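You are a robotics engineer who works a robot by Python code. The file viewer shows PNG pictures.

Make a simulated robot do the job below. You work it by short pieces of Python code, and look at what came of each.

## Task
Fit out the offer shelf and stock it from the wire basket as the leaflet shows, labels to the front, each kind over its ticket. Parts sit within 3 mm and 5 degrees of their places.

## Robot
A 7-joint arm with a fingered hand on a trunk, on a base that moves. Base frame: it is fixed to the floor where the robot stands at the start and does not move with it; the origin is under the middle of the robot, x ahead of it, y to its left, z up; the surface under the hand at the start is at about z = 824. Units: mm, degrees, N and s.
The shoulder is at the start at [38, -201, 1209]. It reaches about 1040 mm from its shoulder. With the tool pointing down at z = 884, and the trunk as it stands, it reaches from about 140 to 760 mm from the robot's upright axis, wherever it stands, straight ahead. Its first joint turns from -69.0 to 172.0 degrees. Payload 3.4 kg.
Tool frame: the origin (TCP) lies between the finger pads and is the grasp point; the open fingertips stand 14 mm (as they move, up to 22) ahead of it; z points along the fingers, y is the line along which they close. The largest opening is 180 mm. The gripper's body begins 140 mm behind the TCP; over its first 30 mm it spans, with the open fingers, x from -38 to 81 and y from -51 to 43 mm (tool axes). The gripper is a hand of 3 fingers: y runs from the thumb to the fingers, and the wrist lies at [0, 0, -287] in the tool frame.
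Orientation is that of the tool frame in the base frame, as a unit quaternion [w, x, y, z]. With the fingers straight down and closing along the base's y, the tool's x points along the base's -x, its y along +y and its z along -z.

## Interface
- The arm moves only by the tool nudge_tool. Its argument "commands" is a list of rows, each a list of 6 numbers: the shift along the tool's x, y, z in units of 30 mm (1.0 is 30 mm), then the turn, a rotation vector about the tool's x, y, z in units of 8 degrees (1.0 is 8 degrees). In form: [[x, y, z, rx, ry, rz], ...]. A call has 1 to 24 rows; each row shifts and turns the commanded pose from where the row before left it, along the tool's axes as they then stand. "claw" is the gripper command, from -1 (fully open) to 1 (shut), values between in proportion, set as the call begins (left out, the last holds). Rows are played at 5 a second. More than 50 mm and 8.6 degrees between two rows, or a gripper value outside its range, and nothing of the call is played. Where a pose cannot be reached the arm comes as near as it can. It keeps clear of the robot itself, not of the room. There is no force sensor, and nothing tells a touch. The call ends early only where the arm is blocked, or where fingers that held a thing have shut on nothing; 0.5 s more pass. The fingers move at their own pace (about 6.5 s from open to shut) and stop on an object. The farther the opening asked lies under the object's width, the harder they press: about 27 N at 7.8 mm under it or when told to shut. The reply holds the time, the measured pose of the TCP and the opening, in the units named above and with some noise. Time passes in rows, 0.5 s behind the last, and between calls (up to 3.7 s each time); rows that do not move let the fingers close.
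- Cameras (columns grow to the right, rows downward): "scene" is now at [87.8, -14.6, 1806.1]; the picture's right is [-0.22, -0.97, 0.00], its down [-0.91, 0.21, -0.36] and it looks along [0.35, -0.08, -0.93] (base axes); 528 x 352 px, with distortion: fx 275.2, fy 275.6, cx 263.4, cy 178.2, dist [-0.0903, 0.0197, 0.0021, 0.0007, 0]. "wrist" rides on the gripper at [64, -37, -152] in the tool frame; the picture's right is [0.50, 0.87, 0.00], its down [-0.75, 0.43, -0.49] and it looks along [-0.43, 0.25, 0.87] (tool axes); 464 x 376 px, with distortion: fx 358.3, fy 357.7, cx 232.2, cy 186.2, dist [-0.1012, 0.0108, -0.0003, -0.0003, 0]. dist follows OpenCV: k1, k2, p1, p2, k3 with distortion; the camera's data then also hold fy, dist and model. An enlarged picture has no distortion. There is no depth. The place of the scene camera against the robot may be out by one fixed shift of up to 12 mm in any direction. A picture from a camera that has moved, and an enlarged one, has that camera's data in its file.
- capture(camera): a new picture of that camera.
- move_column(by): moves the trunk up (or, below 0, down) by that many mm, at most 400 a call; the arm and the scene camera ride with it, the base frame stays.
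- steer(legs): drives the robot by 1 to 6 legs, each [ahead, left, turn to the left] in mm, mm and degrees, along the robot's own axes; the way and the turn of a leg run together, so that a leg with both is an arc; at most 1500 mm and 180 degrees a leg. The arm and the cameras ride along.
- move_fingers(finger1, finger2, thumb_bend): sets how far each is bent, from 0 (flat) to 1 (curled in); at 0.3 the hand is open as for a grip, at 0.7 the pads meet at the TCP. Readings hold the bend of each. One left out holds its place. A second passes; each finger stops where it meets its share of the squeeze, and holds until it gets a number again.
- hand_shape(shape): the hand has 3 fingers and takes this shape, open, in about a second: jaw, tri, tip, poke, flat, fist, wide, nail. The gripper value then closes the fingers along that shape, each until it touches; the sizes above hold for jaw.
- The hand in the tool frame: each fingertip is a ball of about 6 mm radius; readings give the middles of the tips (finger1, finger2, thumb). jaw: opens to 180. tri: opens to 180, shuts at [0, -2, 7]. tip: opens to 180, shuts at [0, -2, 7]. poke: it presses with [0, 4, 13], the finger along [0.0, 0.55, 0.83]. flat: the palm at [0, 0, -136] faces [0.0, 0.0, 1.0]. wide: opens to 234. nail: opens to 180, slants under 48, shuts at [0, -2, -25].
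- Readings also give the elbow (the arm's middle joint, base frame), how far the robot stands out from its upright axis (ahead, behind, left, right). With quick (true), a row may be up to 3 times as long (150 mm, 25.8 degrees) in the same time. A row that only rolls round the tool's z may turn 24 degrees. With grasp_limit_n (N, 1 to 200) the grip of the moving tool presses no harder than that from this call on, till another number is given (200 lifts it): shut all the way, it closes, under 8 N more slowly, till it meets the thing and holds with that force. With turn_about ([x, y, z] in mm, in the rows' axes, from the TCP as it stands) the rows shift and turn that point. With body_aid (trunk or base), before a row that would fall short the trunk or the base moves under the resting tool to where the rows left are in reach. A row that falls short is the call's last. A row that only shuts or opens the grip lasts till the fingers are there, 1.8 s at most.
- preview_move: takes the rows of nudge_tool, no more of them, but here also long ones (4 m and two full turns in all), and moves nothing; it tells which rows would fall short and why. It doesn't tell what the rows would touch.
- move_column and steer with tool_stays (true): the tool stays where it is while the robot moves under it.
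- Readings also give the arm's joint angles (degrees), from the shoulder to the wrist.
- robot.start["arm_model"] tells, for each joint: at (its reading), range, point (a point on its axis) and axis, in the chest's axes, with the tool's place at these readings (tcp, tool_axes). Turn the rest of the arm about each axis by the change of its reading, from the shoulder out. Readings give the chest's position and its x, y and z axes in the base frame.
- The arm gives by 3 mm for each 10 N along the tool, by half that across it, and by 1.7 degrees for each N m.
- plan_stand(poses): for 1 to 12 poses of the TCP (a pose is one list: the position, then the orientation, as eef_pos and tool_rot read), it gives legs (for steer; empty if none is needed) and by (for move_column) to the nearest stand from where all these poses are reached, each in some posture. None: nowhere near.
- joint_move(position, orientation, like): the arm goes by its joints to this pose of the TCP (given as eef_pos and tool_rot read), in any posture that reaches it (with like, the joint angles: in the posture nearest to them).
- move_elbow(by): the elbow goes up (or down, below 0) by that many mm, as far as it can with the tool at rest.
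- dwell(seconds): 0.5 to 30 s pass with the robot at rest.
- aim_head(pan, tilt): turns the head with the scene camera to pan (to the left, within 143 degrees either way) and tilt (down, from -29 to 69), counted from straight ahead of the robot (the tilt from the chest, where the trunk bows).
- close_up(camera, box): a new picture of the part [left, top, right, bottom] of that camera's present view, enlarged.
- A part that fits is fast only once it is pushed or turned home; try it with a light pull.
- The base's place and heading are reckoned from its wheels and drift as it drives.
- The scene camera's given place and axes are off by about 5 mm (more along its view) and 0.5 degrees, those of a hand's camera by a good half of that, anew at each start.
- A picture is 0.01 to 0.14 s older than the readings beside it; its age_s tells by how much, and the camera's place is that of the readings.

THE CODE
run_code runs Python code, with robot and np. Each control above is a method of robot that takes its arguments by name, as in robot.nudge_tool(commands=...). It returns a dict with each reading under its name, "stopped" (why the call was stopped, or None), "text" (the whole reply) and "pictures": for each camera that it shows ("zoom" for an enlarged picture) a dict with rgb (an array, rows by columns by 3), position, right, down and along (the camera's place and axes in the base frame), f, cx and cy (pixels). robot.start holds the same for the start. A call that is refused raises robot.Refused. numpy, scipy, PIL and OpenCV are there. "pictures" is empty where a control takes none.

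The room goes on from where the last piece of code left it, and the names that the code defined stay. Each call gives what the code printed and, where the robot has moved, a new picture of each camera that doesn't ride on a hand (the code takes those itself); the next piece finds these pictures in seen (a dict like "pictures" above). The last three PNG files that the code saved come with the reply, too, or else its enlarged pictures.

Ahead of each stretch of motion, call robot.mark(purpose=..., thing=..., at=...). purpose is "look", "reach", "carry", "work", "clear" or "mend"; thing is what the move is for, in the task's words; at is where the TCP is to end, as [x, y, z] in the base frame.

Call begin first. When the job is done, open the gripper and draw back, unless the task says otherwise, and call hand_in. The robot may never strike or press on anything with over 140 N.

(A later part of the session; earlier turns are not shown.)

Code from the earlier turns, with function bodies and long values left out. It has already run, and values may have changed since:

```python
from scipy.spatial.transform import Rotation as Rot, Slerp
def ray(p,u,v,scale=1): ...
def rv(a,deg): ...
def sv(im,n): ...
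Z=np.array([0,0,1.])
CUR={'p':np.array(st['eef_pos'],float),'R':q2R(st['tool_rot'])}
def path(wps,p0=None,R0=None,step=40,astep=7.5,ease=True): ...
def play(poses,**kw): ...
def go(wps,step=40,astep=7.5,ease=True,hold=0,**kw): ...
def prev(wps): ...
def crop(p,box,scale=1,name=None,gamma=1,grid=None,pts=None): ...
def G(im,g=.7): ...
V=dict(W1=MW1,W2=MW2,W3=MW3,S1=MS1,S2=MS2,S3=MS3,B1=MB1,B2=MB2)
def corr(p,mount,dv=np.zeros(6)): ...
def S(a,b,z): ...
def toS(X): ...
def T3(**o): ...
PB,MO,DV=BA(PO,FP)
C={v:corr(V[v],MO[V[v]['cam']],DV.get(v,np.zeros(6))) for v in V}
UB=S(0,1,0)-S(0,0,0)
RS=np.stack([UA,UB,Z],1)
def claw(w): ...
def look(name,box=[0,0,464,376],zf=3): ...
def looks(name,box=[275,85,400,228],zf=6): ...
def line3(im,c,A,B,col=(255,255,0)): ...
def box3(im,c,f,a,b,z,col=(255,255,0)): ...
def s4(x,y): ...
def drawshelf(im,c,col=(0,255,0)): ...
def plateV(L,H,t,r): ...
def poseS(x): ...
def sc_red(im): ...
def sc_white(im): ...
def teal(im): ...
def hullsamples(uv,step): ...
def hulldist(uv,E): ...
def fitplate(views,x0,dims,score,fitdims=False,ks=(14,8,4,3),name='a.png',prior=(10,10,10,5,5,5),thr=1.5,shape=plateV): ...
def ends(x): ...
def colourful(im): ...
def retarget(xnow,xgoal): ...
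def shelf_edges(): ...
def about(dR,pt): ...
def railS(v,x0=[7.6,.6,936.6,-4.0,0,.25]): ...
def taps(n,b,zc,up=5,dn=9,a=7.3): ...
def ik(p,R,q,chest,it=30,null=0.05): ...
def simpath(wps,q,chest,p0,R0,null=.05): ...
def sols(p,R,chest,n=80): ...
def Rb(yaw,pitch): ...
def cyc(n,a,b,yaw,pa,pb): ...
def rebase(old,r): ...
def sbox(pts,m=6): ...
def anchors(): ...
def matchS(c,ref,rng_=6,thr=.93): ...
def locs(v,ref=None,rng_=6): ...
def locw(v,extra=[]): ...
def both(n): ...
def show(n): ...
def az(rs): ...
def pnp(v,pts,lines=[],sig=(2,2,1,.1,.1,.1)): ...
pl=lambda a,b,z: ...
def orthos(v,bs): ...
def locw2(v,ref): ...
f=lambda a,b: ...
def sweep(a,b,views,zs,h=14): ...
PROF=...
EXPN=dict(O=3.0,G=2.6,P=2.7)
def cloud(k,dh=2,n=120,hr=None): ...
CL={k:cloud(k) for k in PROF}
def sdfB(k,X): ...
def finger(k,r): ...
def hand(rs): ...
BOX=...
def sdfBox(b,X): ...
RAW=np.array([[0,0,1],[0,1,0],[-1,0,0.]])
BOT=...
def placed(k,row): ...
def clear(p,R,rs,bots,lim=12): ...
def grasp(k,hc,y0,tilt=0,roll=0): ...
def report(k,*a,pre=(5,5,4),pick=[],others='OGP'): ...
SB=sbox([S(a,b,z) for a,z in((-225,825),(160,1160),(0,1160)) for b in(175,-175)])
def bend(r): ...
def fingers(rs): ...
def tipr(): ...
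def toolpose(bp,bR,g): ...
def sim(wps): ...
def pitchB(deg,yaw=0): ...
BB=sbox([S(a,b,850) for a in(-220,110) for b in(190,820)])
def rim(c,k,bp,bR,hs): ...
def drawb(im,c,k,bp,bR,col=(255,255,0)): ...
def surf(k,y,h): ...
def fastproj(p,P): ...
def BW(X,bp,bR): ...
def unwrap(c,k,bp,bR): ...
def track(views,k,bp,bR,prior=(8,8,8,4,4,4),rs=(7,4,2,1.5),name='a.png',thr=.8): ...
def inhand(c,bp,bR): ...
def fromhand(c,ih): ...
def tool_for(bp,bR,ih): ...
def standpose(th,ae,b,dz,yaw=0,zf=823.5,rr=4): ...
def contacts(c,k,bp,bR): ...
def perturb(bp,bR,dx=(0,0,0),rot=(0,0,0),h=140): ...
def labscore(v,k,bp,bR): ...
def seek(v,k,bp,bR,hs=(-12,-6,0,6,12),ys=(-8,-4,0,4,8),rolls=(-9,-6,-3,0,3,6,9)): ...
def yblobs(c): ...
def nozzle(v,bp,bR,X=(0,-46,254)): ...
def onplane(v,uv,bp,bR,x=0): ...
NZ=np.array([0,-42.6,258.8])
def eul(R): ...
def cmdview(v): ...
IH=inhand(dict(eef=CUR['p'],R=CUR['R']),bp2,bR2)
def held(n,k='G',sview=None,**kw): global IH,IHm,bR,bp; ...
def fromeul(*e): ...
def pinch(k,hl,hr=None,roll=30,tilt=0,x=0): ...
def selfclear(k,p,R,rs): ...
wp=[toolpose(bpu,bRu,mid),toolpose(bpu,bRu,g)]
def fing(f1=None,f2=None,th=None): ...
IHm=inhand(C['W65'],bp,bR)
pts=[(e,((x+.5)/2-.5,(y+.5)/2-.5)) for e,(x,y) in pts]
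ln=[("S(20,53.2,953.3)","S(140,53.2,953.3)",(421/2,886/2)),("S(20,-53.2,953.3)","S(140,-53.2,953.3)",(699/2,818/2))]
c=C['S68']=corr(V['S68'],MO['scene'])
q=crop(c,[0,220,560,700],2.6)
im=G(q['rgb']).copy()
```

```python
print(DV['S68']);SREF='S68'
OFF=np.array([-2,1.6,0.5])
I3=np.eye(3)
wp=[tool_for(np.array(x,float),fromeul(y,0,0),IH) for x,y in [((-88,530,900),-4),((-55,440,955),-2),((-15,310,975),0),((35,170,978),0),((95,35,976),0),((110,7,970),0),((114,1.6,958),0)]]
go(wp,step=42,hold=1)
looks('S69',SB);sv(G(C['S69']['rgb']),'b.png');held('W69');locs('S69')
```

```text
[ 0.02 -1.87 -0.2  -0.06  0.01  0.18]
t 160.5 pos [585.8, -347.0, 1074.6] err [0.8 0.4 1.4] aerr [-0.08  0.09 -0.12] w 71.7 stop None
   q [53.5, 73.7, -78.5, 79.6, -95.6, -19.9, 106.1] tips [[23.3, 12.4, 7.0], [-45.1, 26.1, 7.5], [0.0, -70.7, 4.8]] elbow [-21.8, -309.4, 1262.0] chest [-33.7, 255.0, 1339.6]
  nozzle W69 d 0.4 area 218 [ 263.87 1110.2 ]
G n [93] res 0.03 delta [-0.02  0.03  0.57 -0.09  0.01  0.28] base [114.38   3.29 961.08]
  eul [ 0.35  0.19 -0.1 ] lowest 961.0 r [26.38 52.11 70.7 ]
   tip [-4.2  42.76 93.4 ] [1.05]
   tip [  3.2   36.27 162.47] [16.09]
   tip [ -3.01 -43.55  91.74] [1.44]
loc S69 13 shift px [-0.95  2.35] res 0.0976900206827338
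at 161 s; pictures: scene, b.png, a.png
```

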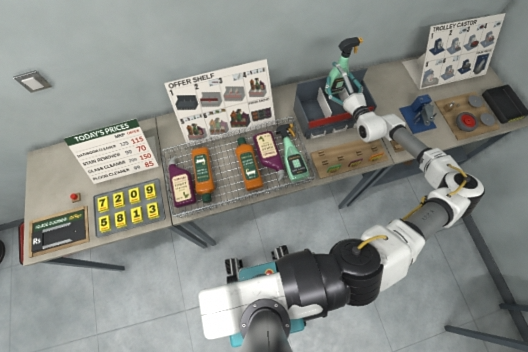

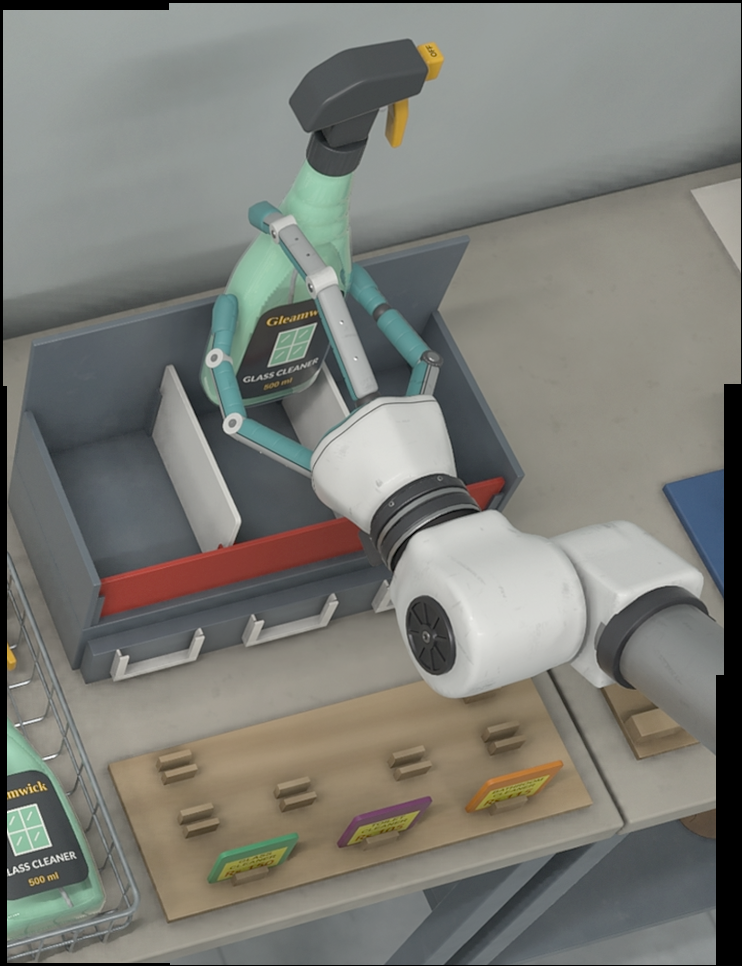

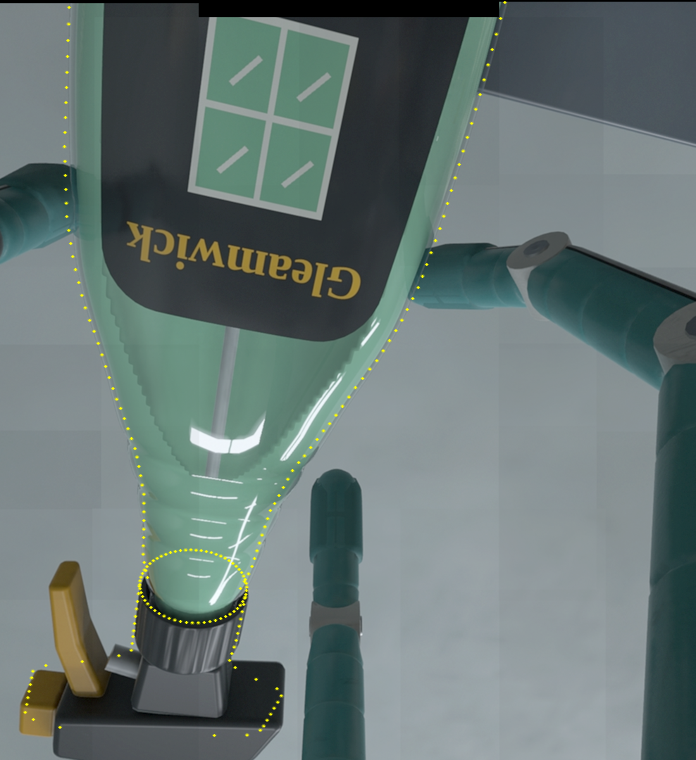

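```python
def tiew(w,s):
    dv=DV[s];c0=corr(V[s],MO['scene'])['position'];dR=Rot.from_rotvec(np.radians(dv[3:])).as_matrix();e=V[w]['eef']
    d=np.r_[c0+dR@(e-c0)+dv[:3]-e,dv[3:]];DV[w]=d;C[w]=corr(V[w],MO['wrist'],d);print('  tie',RS.T@d[:3])
tiew('W69','S69')
b0,R0_=fromhand(C['W69'],IHm);print(b0,eul(R0_))
kp=[(v,NZ,nozzle(v,b0,R0_,NZ)) for v in('W69','S69')];print(T3(W69=kp[0][2],S69=kp[1][2]),b0+R0_@NZ)
b1,R1=track(['S69'],'G',b0,R0_,prior=(8,8,1,2,2,2),kp=kp[1:],name=None);print(eul(R1))
bp,bR=track(['W69','S69'],'G',b0,R0_,kp=kp);print(eul(bR))
```

```text
tie [ 1.7  -0.51  0.39]
[116.11   2.62 961.51] [ 0.51  0.21 -0.2 ]
  nozzle W69 d 0.1 area 219 [ 263.87 1110.2 ]
  nozzle S69 d 3.6 area 206 [430.25  59.56]
(array([ 118.26,  -40.46, 1222.28]), [1.08, 1.08]) [ 117.43  -39.06 1220.46]
G n [163] res 0.15 delta [-4.46  3.03  7.7  -0.01 -0.76  1.4 ] base [112.86   5.65 969.21]
[ 1.91 -0.55 -0.22]
G n [91, 161] res 0.12 delta [ 0.69 -0.61  0.61 -0.08 -0.44  1.5 ] base [117.5    1.88 962.12]
[ 2.01 -0.23 -0.29]
at 161 s; pictures: a.png
```

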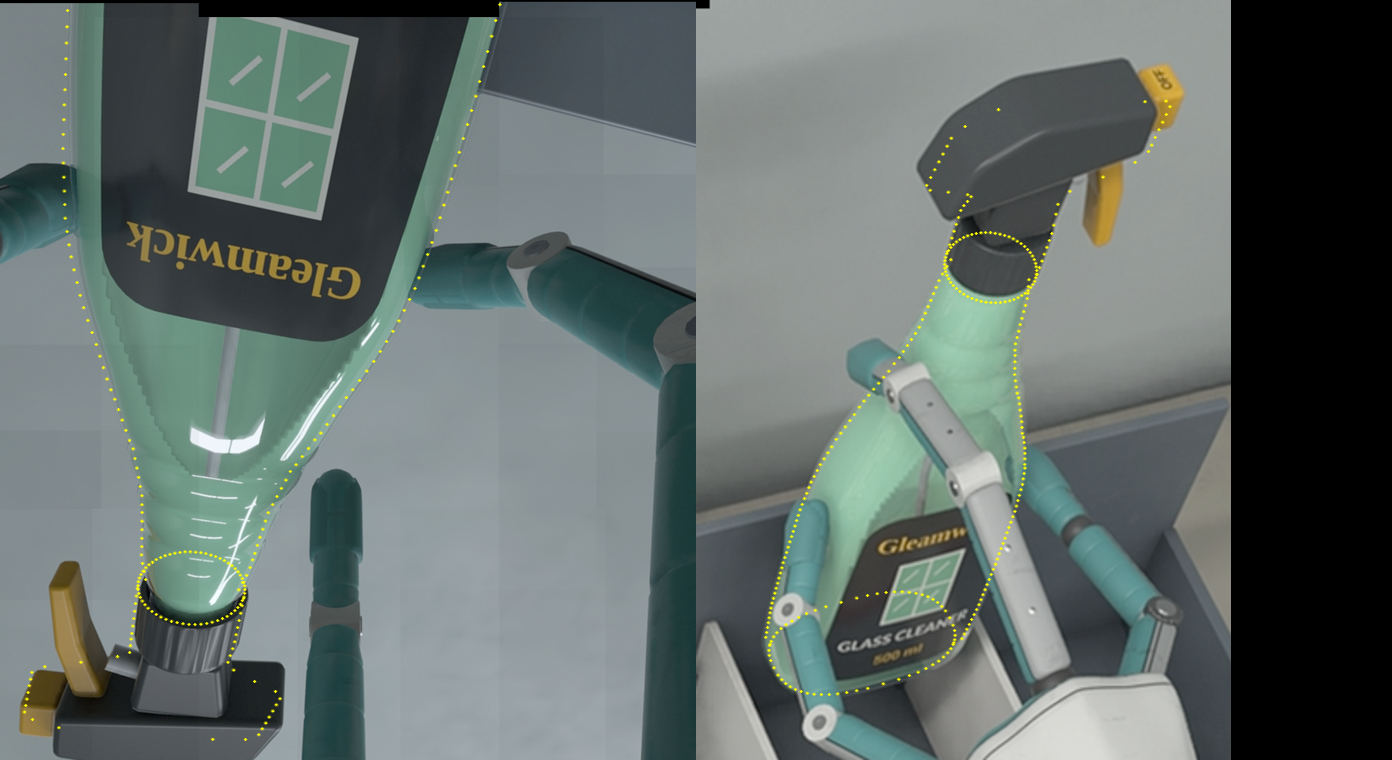

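```python
def gfrom(ih): return -ih[1].T@ih[0],ih[1].T
gp,gR=gfrom(IHm);print(gp)
for ro in(tipr(),[38,52,79],[42,52,80]): print(ro,clear(gp+placed('G','r')[1],gR,ro,{},lim=25),selfclear('G',gp,gR,ro))
def moveb(now,goal):
    # rigid move that takes bottle pose now -> goal (shelf frame), applied to the commanded pose
    dR=RS@goal[1]@now[1].T@RS.T;return S(*goal[0])+dR@(CUR['p']-S(*now[0])),dR@CUR['R']
now=(np.array([117,2.1,962.]),fromeul(1.0,0,-.25))
wp=[moveb(now,(np.array([116,0,z]),I3)) for z in(945,890,879.5)]
ps=path(wp[:2],step=22)+path(wp[2:],*wp[1],step=5,ease=False)
play(ps)
def placechk(n,k,**kw):
    global bp,bR
    s,w='S%d'%n,'W%d'%n
    looks(s,SB);look(w);locs(s);tiew(w,s);b0,R0_=fromhand(C[w],IHm);print('pred',b0,eul(R0_))
    kp=[(v,NZ,nozzle(v,b0,R0_,NZ)) for v in(w,s)] if k=='G' else []
    b1,R1=track([w],k,b0,R0_,kp=kp[:1],name=None);print('  wrist eul',eul(R1))
    bp,bR=track([w,s],k,b1,R1,kp=kp);print('  both eul',eul(bR));sv(G(C[s]['rgb']),'b.png');return b1,R1
b1,R1=placechk(70,'G')
```

```text
[ -8.61  23.92 112.67]
[26.38 52.11 70.7 ] [(-1.4, 'divL', 5), (10.8, 'divR', 205), (22.2, 'rail', 10)] [-4.4, 9.8, -5.0, 100.8]
[38, 52, 79] [(-0.7, 'divL', 3), (7.1, 'divR', 201), (17.9, 'rail', 10)] [3.3, 9.8, 2.1, 100.8]
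[42, 52, 80] [(-1.3, 'divL', 2), (6.9, 'divR', 201), (16.7, 'rail', 10)] [5.9, 9.8, 2.9, 100.8]
t 163.4 pos [583.5, -348.6, 993.3] err [-0.58  1.09  2.49] aerr [-0.46 -0.05 -0.04] w 71.7 stop None
   q [48.1, 67.2, -80.4, 70.5, -99.0, -27.9, 109.2] tips [[23.7, 13.9, 8.4], [-45.1, 26.1, 7.5], [0.0, -70.7, 4.8]] elbow [3.4, -300.1, 1220.2] chest [-33.9, 256.7, 1340.3]
loc S70 12 shift px [-1.02  2.44] res 0.06660409774383425
  tie [ 1.86 -0.76  0.2 ]
pred [114.12  -0.5  879.67] [-0.46  0.03 -0.2 ]
  nozzle W70 d 1.3 area 209 [ 260.91 1105.21]
  nozzle S70 d 4.2 area 201 [393.23 171.84]
G n [94] res 0.03 delta [-0.04  0.15  0.74  0.41  0.51 -0.01] base [113.28   0.29 880.41]
  wrist eul [-0.46  0.54  0.2 ]
G n [95, 147] res 0.11 delta [ 0.79  0.34  0.44  0.03 -0.52  1.27] base [114.88   0.67 880.84]
  both eul [0.81 0.02 0.23]
at 163 s; pictures: scene, a.png, b.png
```

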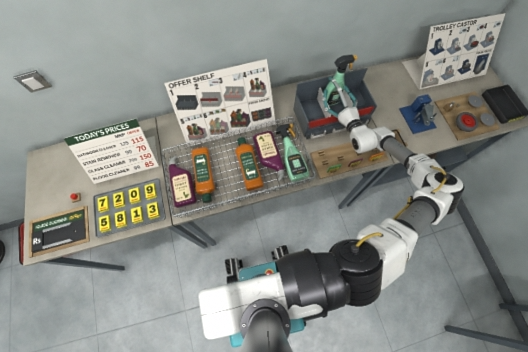

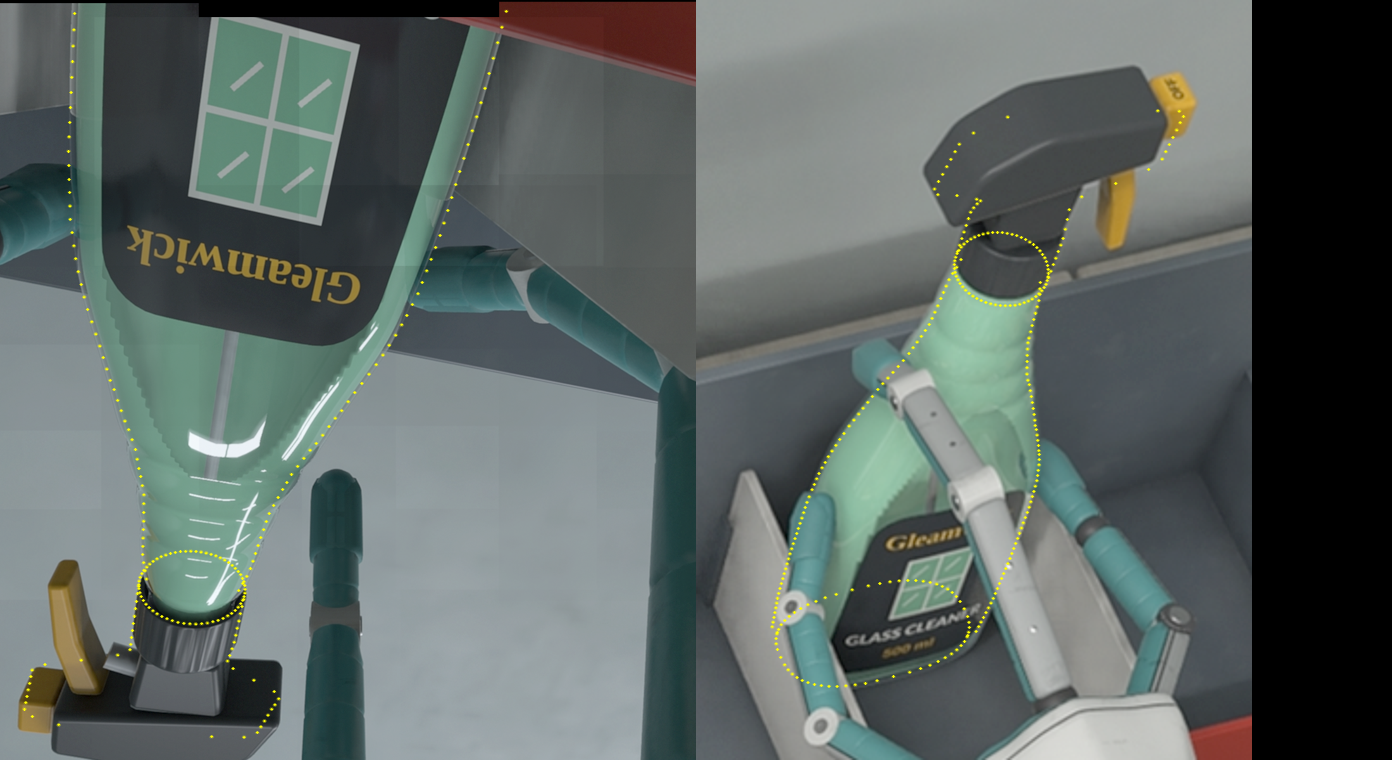

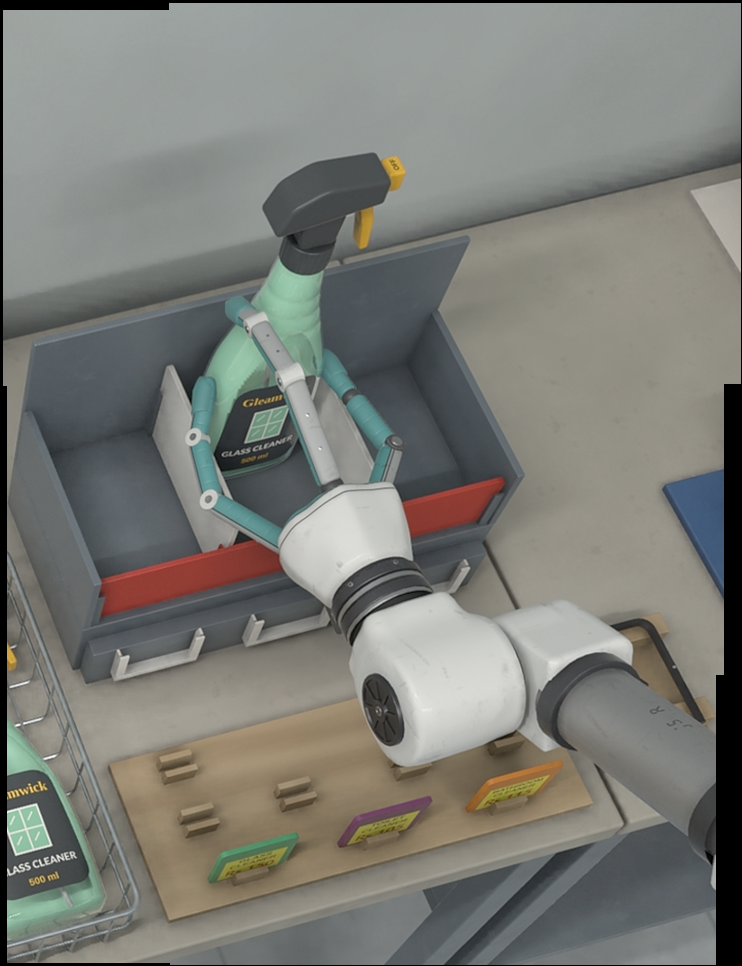

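```python
DECK=880.
for k in 'OPG':
    P=PROF[k];hs=np.arange(0,P[-1,0]);l,r,w=[np.interp(hs,P[:,0],P[:,i]) for i in(1,2,3)];A=(l-r)*2*w*.86
    cum=np.cumsum(A)/1000;f=cum<=500
    print(k,'vol',cum[-1].round(),'com',(A@hs/A.sum()).round(1),'y',(A@((l+r)/2)/A.sum()).round(1),'500ml level',hs[f][-1],'com',(A[f]@hs[f]/A[f].sum()).round(1))
print(PROF['O'],PROF['P'],EXPN)
looks('B70',BB)
for n in['O2','P2','G2','O1','P1']:
    k,b0,R0_=BOT[n];b_,R_=track(['B70'],k,b0+[0,1.8,1.8],R0_,prior=(8,8,.02,.02,.02,4),name=None);print(n,b_-b0)
sv(G(C['B70']['rgb']),'a.png')
```

```text
O vol 647.0 com 112.2 y 0.0 500ml level 171.0 com 85.9
P vol 678.0 com 90.1 y 3.0 500ml level 128.0 com 64.7
G vol 623.0 com 99.1 y -0.6 500ml level 155.0 com 69.6
[[  0.   34.  -34.   19. ]
 [  4.   38.2 -38.2  23. ]
 [ 22.   38.2 -38.2  23. ]
 [ 30.   37.8 -37.8  23. ]
 [ 60.   36.8 -36.8  22.3]
 [ 90.   36.  -36.   22. ]
 [120.   36.6 -36.6  22.2]
 [150.   38.  -38.   23. ]
 [170.   39.3 -39.3  23.6]
 [182.   40.  -40.   24. ]
 [190.   39.5 -39.5  23.8]
 [197.   37.  -37.   23. ]
 [202.   33.  -33.   21. ]
 [208.   22.  -22.   17. ]
 [209.   19.  -19.   19. ]
 [245.   18.5 -18.5  18.5]] [[  0.   40.  -40.   20. ]
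 [  4.   45.5 -45.5  24.5]
 [ 60.   45.5 -45.5  24.7]
 [125.   46.  -46.   25. ]
 [138.   45.7 -43.   24.5]
 [153.   45.5 -31.   23. ]
 [167.   45.3 -11.   20. ]
 [181.   45.    6.   17. ]
 [193.   42.   11.   15. ]
 [196.   42.   11.   15.5]
 [213.   42.   11.   15.5]
 [225.   30.    8.    9. ]
 [237.   10.    4.    3. ]] {'O': 3.0, 'G': 2.6, 'P': 2.7}
O n [244] res 0.05 delta [-0.48  0.86 -0.   -0.    0.51 -0.3 ] base [-186.28  450.44  849.29]
O2 [-0.48  3.14  2.59]
P n [253] res 0.05 delta [-0.81  0.99 -0.   -0.    0.01 -0.36] base [ 51.89 351.23 849.09]
P2 [-0.81  2.23  1.79]
G n [189] res 0.05 delta [-1.29  1.38  0.    0.   -0.   -0.17] base [-201.68  254.25  847.8 ]
G2 [-1.28  3.45  1.8 ]
O n [244] res 0.12 delta [-0.04  0.51 -0.   -0.    0.   -4.03] base [ 55.74 639.58 848.49]
O1 [-0.26 -4.02  1.79]
P n [253] res 0.10 delta [ 0.37 -1.03 -0.    0.    0.55 -0.1 ] base [-176.32  745.12  849.66]
P1 [0.38 0.92 2.66]
at 163 s; pictures: a.png
```

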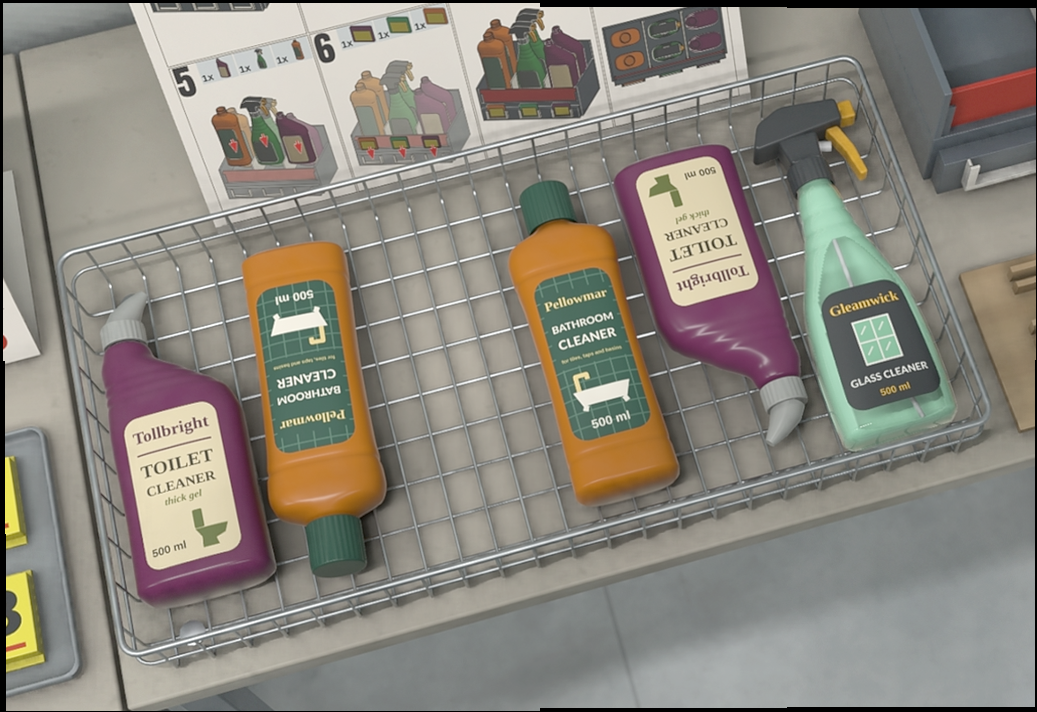

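```python
for n in['O2','P2','G2','O1','P1']:
    k,b0,R0_=BOT[n];b_,R_=track(['B70'],k,b0+[0,1.8,1.8],R0_,prior=(8,8,.02,.02,.02,4),name=None)
    yaw=Rot.from_matrix(R_@R0_.T).as_rotvec(degrees=True)[2];Rn=rv(Z,yaw)@R0_;m=b_+R_@[0,0,90];m[2]=b0[2]+1.8
    BOT[n]=(k,m-Rn@[0,0,90]-[0,1,0],Rn);print(n,BOT[n][1],yaw)
BOT['G1']=('G',np.array([113,1.5,880.]),I3)
BOX['floor']=((-216,90),(194,800),(800,823));BOX['leaflet']=((100,200),(240,720),(800,1130));BOX['deck']=((0,160),(-163,163),(800,880));BOX['tickets']=((-200,-191),(-135,135),(800,880));BOX['holders']=((-23,0),(-140,140),(800,864))
def pathclear(wps,rs,heldk=None,ih=None,skip=(),p0=None,R0=None,lim=15):
    best={}
    bots={n:b for n,b in BOT.items() if n not in skip}
    ps=path(wps,p0,R0,step=12,astep=4,ease=False)
    for i,(p,R) in enumerate(ps):
        for d,n,j in clear(toS(p),RS.T@R,rs,bots,lim):
            if d<best.get(n,(99,))[0]: best[n]=(d,j,i)
        if heldk:
            b_,R_=fromhand(dict(eef=p,R=R),ih);X=CL[heldk][::23]@R_.T+b_
            for n,b in BOX.items():
                d=round(float(sdfBox(b,X).min()),1)
                if d<min(lim,best.get('b-'+n,(99,))[0]): best['b-'+n]=(d,0,i)
            for n,(k,q,Q) in bots.items():
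                if np.linalg.norm(q-b_)>400: continue
                Y=(X-q)@Q;Y=Y[(np.abs(Y[:,0])<45)&(np.abs(Y[:,1])<65)&(Y[:,2]>-20)&(Y[:,2]<290)]
                if not len(Y): continue
                d=round(float(sdfB(k,Y).min()),1)
                if d<min(lim,best.get('b-'+n,(99,))[0]): best['b-'+n]=(d,0,i)
    print(len(ps),'steps',best)
gO=pinch('O',104,roll=20,tilt=4,x=-1);print(gO[0],gO[2])
pg,Rg=toolpose(*BOT['O2'][1:],gO);print(toS(pg),toS(CUR['p']))
def slerp(Ra,Rb,t): return Slerp([0,1],Rot.from_matrix([Ra,Rb]))(t).as_matrix()
p0=toS(CUR['p']);Rc=CUR['R']
wpA=[(S(*(p0+[-12,0,6])),Rc),(S(*(p0+[-50,2,18])),Rc),(S(10,75,1035),slerp(Rc,Rg,.1)),(S(-35,230,1030),slerp(Rc,Rg,.45)),(S(-55,390,980),slerp(Rc,Rg,.85)),(pg+[0,0,75]-UB*12,Rg),(pg+[0,0,42],Rg)]
pathclear(wpA,[38,96,79]);sim(wpA);prev(wpA)
pathclear([(pg,Rg)],[42,96,66.5],p0=pg+[0,0,42],R0=Rg)
print(clear(gO[0]+placed('O','r')[1],gO[1],[42,96,70],{'G1':BOT['G1']},lim=25))
```

```text
O n [244] res 0.05 delta [-0.48  0.86 -0.   -0.    0.51 -0.3 ] base [-186.28  450.44  849.29]
O2 [-186.28  449.44  848.5 ] -0.3012421205201972
P n [253] res 0.05 delta [-0.81  0.99 -0.   -0.    0.01 -0.36] base [ 51.89 351.23 849.09]
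P2 [ 51.89 350.23 849.1 ] -0.3612515988345521
G n [189] res 0.05 delta [-1.29  1.38  0.    0.   -0.   -0.17] base [-201.68  254.25  847.8 ]
G2 [-201.68  253.25  847.8 ] -0.17377191814473644
O n [244] res 0.12 delta [-0.04  0.51 -0.   -0.    0.   -4.03] base [ 55.74 639.58 848.49]
O1 [ 55.74 638.58 848.5 ] -4.030170282887521
P n [253] res 0.10 delta [ 0.37 -1.03 -0.    0.    0.55 -0.1 ] base [-176.32  745.12  849.66]
P1 [-176.33  744.12  848.8 ] -0.10100993865478525
[ -6.79  16.63 125.83] [33.25 96.   62.5 ]
[-60.36 465.4  855.29] [105.55  24.49 990.81]
48 steps {'divL': (4.6, 3, 0), 'G1': (5.0, 0, 0), 'divR': (12.2, 201, 0)}
0          [ 48.  68. -80.  72. -98. -28. 109.] err 0.0 worst 0.0 elbow [-485.  -23. 1226.]
1          [ 44.  74. -80.  80. -93. -30. 104.] err 0.0 worst 0.0 elbow [-516.  -36. 1243.]
2          [ 41.  83. -79. 101. -64. -26.  74.] err 0.0 worst 0.0 elbow [-557.  -50. 1280.]
3          [ 61.  73. -86. 133.  24. -60.   3.] err 0.0 worst 0.0 elbow [-488.  -35. 1269.]
4          [ 74.  41. -84. 116.  68. -89.   1.] err 0.0 worst 0.0 elbow [-307.   85. 1252.]
5          [ 72.  28. -85. 100.  77. -91.  -2.] err 0.0 worst 0.0 elbow [-263.  160. 1232.]
6          [ 70.  26. -87.  97.  75. -89.  -2.] err 0.0 worst 0.0 elbow [-262.  173. 1216.]
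every row is in reach
fingertips at the last pose, as now bent (base frame): [[473.0, 134.0, 890.0], [538.0, 112.0, 886.0], [453.0, 50.0, 894.0]]
4 steps {'O2': (3.3, 201, 3), 'P2': (0.7, 201, 3), 'floor': (12.4, 100, 3)}
[(7.2, 'G1', 201), (20.2, 'wallL', 10), (20.5, 'divL', 210)]
at 163 s; pictures: scene
```

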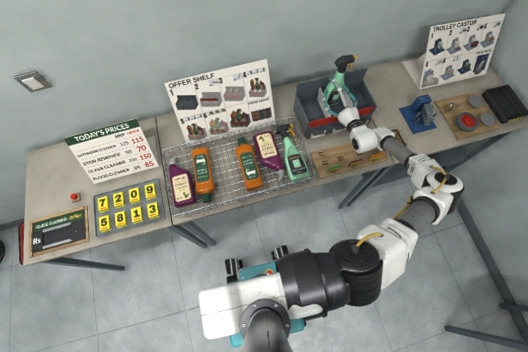

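```python
robot.mark(purpose='clear',thing='glass cleaner bottle',at=wpA[1][0].round(0).tolist())
fing(f1=37,f2=96,th=79)
b1,R1=placechk(71,'G');contacts(C['W71'],'G',b1,R1)
```

```text
t 164.7 pos [583.0, -349.1, 992.9] err [-1.08  0.59  2.09] aerr [-0.38 -0.07  0.04] w 90.4 stop None
   q [48.2, 67.1, -80.6, 70.2, -99.4, -27.8, 109.8] tips [[33.0, 18.8, 7.8], [-80.8, 47.1, 8.0], [0.0, -80.6, 6.9]] elbow [3.4, -300.1, 1220.2] chest [-35.1, 257.4, 1339.9]
   r [37.98 93.52 80.6 ]
loc S71 12 shift px [-1.07  2.54] res 0.08710265973712694
  tie [ 1.88 -0.74  0.22]
pred [113.72  -0.89 879.24] [-0.41  0.05 -0.12]
  nozzle W71 d 0.2 area 213 [ 263.62 1110.53]
  nozzle S71 d 3.9 area 198 [393.97 172.69]
G n [94] res 0.03 delta [0.07 0.08 1.07 0.11 0.13 0.35] base [113.58  -0.64 880.31]
  wrist eul [-0.06  0.18 -0.02]
G n [95, 147] res 0.09 delta [ 0.66  0.36  0.38  0.05 -0.49  1.22] base [115.    -0.21 880.69]
  both eul [ 1.16 -0.31  0.02]
   tip [-4.22 51.64 84.77] [8.9]
   tip [  7.1   46.23 201.36] [30.78]
   tip [ -1.18 -53.01  87.7 ] [10.44]
at 165 s; pictures: scene, a.png, b.png
```

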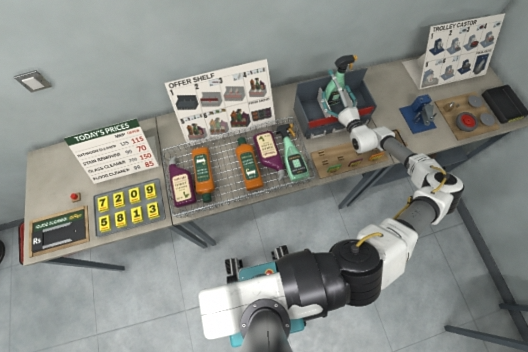

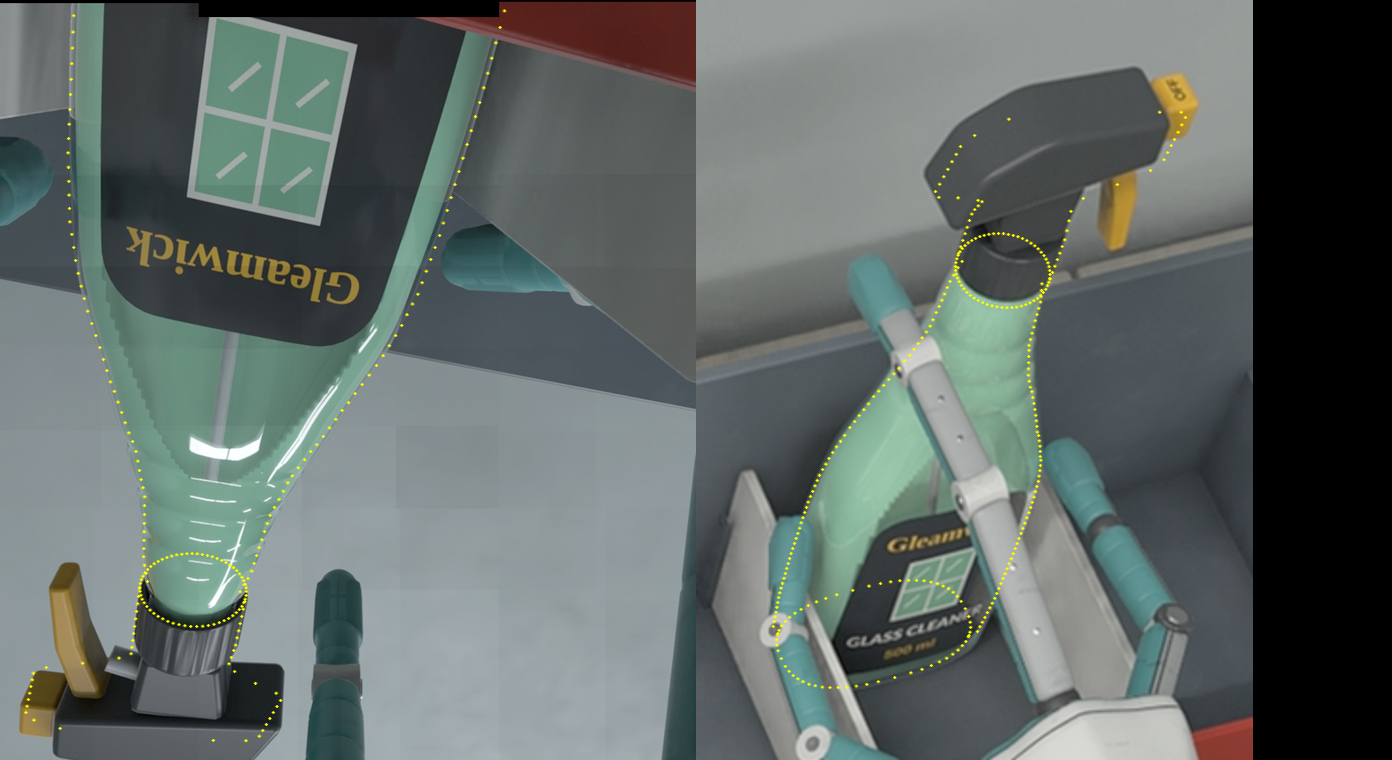

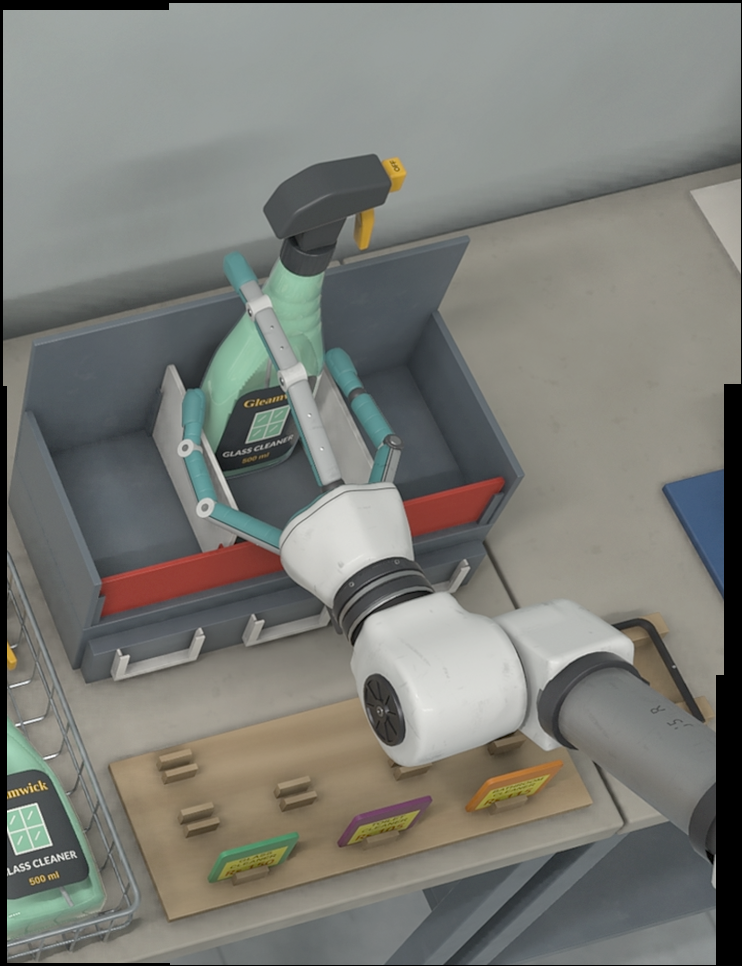

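```python
def go2(wps,marks,step=42,astep=7.8,hold=0,**kw):
    # one flowing path, with a change of mark after the first n rows
    ps=path(wps,step=step,astep=astep);ps+=[ps[-1]]*hold
    for m in marks: robot.mark(**m)
    return play(ps,**kw)
go(wpA[:2],step=25)
robot.mark(purpose='reach',thing='bathroom cleaner bottle',at=pg.round(0).tolist())
go(wpA[2:],step=44,astep=8)
fing(f1=41,th=65)
c=look('W72')
bp,bR=track(['W72'],'O',*BOT['O2'][1:],prior=(8,8,8,.02,.02,4),rs=(9,7,4,2,1.5));print(Rot.from_matrix(bR@RAW.T).as_rotvec(degrees=True));contacts(c,'O',bp,bR)
```

```text
t 166.0 pos [535.8, -339.6, 1010.7] err [0.85 0.6  1.89] aerr [-0.38 -0.07  0.04] w 90.4 stop None
   q [43.8, 74.6, -79.3, 81.0, -92.6, -30.3, 102.7] tips [[33.0, 18.8, 7.8], [-83.0, 48.2, 7.5], [0.0, -80.6, 6.9]] elbow [-44.2, -308.6, 1246.6] chest [-35.6, 257.4, 1339.9]
t 170.2 pos [487.1, 110.3, 896.6] err [ 0.82 -0.85 -0.69] aerr [-0.29 -0.37 -0.15] w 90.4 stop None
   q [70.8, 26.4, -87.7, 98.6, 74.9, -88.0, -0.7] tips [[33.0, 18.8, 7.8], [-83.5, 48.0, 6.9], [0.0, -80.6, 6.9]] elbow [243.8, -145.2, 1224.3] chest [-32.7, 260.5, 1340.1]
t 171.0 pos [487.1, 110.4, 896.4] err [ 0.82 -0.75 -0.89] aerr [-0.52 -0.31 -0.26] w 81.3 stop None
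   q [70.8, 26.4, -87.7, 98.6, 74.8, -88.0, -0.7] tips [[35.9, 20.2, 7.1], [-83.5, 48.0, 6.9], [0.0, -68.4, 7.5]] elbow [243.8, -145.2, 1224.3] chest [-32.7, 260.5, 1340.1]
   r [41.19 96.31 68.4 ]
O n [186] res 0.03 delta [ 0.41 -0.45 -0.56 -0.    0.    0.11] base [-185.87  448.82  847.94]
[-0.   0.  -0.2]
   tip [-43.5   48.07  99.14] [32.35]
   tip [-36.02  32.59 220.53] [27.33]
   tip [-43.52 -47.48 101.98] [32.]
at 171 s; pictures: scene, a.png
```

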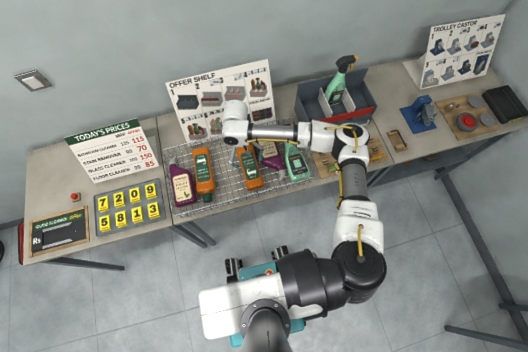

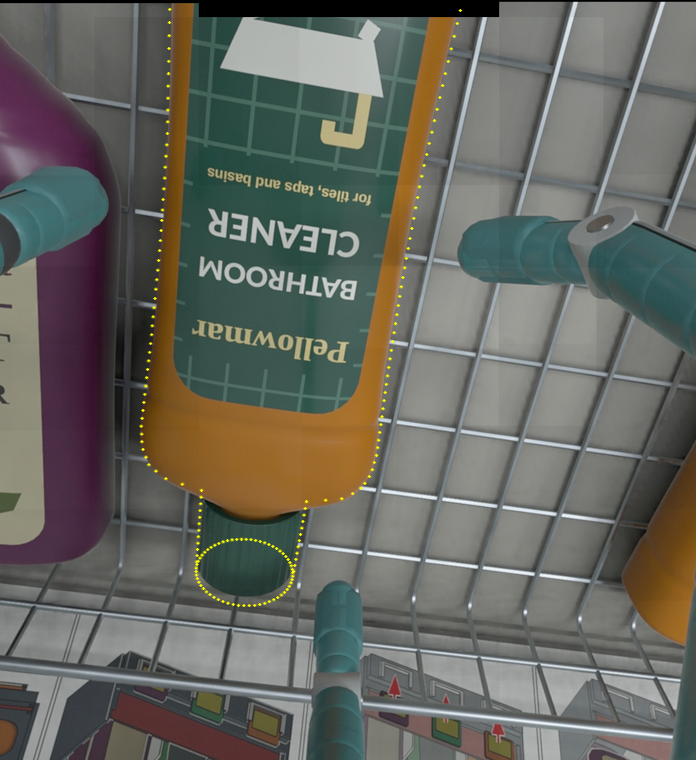

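```python
BOT['O2']=('O',bp.copy(),bR.copy())
go([(CUR['p']+UB*2.3-Z*20,None),(CUR['p']+UB*2.3-Z*41.5,None)],step=14)
c=look('W73')
bp,bR=track(['W73'],'O',bp,bR,prior=(8,8,8,.02,.02,4),name=None);contacts(c,'O',bp,bR)
```

```text
t 172.3 pos [488.4, 113.2, 856.0] err [ 1.78 -0.22  0.21] aerr [-0.52 -0.31 -0.26] w 81.3 stop None
   q [68.4, 25.1, -90.2, 95.2, 72.3, -84.3, -1.9] tips [[35.9, 20.2, 7.1], [-83.5, 48.0, 6.9], [0.0, -68.4, 7.5]] elbow [243.0, -140.0, 1205.2] chest [-31.5, 260.2, 1340.8]
O n [186] res 0.04 delta [ 0.59  0.75 -0.69 -0.    0.   -0.02] base [-185.28  449.61  847.26]
   tip [-3.22 50.03 99.5 ] [13.87]
   tip [  4.28  34.54 220.88] [15.99]
   tip [ -3.25 -45.53 102.34] [9.33]
at 172 s; pictures: scene, 1401_zoom.png, 1402_zoom.png, 1403_zoom.png
```

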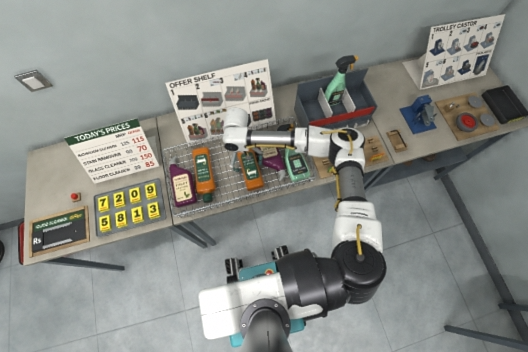

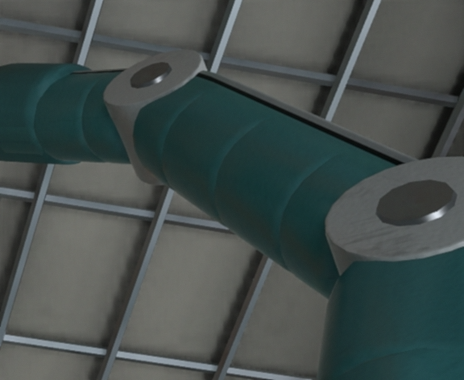

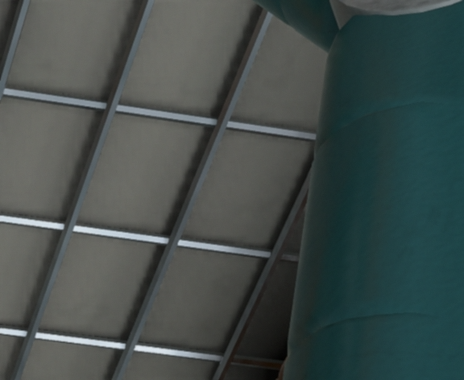

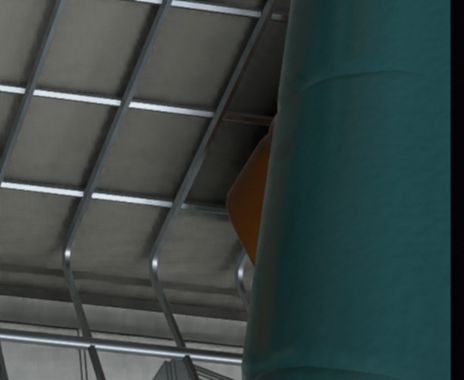

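```python
fing(f1=20,th=54)
IHm=inhand(C['W73'],bp,bR)
held('W74','O',name='b.png');print(Rot.from_matrix(bR@RAW.T).as_rotvec(degrees=True))
```

```text
t 173.4 pos [487.2, 112.5, 858.2] err [ 0.58 -0.92  2.41] aerr [-0.23 -0.15 -0.01] w 63.3 stop None
   q [68.4, 25.2, -90.1, 95.2, 72.5, -84.3, -2.1] tips [[21.5, 21.6, 9.0], [-83.5, 48.0, 6.9], [-0.4, -53.7, 7.8]] elbow [240.2, -137.5, 1208.8] chest [-31.3, 259.5, 1341.9]
   r [29.42 96.31 53.7 ]
seek (np.float64(0.9291187983825381), 4, 6, 3)
O n [194] res 0.02 delta [-0.88  0.74 -0.6  -0.45  0.44 -0.31] base [-180.64  460.65  849.23]
  eul [-154.53   89.37 -151.21] lowest 823.5 r [29.42 96.31 53.7 ]
   tip [ -1.5   39.93 105.86] [3.92]
   tip [  2.5   34.42 213.93] [11.18]
   tip [ -2.9  -38.48 104.82] [2.38]
[-0.29  0.56 -3.31]
at 173 s; pictures: scene, b.png
```

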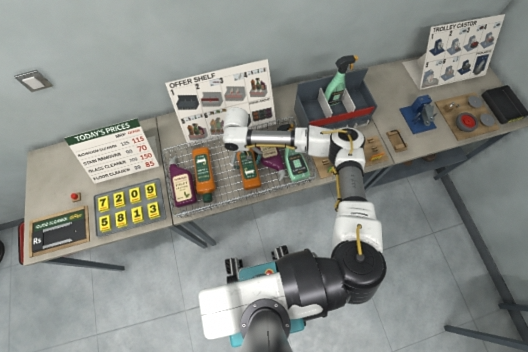

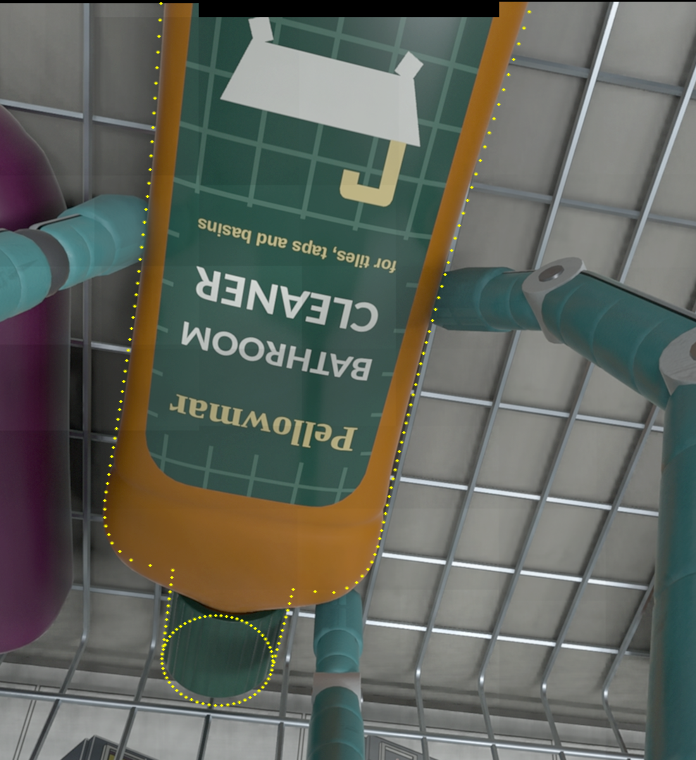

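```python
IH=inhand(dict(eef=CUR['p'],R=CUR['R']),bp,bR)
robot.mark(purpose='carry',thing='bathroom cleaner bottle',at=tool_for(*placed('O','r')[1:],IH)[0].round(0).tolist())
def midpose(m,th,yaw=0,h=105): 
    R=pitchB(th,yaw);return np.array(m,float)-R@[0,0,h],R
m0=bp+bR@[0,0,105]
go([tool_for(*midpose(m0+[0,1,10],89,-3.3),IH),tool_for(*midpose(m0+[0,3,32],82,-3),IH)],step=12,astep=4,hold=1)
held('W75','O');print(Rot.from_matrix(bR@RAW.T).as_rotvec(degrees=True))
```

```text
t 174.8 pos [486.4, 117.2, 889.0] err [ 0.67  0.49 -0.96] aerr [-0.38 -0.3  -0.28] w 62.2 stop None
   q [69.2, 29.1, -90.6, 106.6, 64.1, -84.3, 5.8] tips [[22.8, 24.1, 9.6], [-83.5, 48.0, 6.9], [0.2, -51.4, 8.2]] elbow [230.9, -158.5, 1216.3] chest [-32.4, 260.3, 1341.1]
O n [170] res 0.02 delta [ 1.89  2.56 -5.18 -1.46 -7.6   0.68] base [-175.35  466.13  846.53]
  eul [-6.62 74.14 -4.16] lowest 825.4 r [31.8  96.31 51.4 ]
   tip [ -4.93  39.74 105.65] [3.57]
   tip [ 13.1   30.11 212.7 ] [9.34]
   tip [ -5.35 -39.07 104.25] [2.97]
[ -1.49 -15.79  -2.45]
at 175 s; pictures: scene, a.png
```

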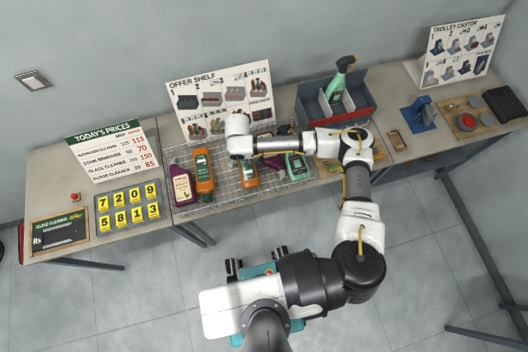

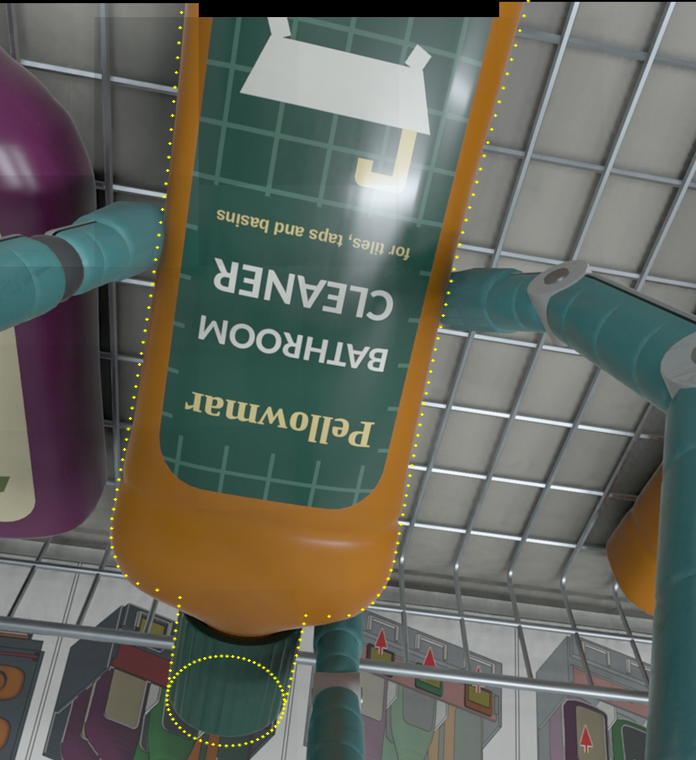

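```python
import linecache
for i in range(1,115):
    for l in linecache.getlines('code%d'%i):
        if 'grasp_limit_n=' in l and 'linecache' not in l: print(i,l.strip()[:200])
fing(f1=18)
held('W76','O');print(Rot.from_matrix(bR@RAW.T).as_rotvec(degrees=True))
```

```text
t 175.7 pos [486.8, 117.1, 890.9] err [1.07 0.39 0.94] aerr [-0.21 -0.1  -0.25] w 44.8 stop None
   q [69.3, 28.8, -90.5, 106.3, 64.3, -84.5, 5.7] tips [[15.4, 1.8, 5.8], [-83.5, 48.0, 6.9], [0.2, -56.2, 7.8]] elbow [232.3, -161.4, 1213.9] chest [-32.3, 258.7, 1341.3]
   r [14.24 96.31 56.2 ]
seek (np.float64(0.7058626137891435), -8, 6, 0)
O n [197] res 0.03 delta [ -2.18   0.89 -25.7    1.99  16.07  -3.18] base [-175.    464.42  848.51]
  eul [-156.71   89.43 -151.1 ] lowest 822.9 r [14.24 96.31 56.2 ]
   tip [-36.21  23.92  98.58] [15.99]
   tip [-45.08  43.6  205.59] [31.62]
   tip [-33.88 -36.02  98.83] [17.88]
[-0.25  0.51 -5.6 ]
at 176 s; pictures: scene, a.png
```

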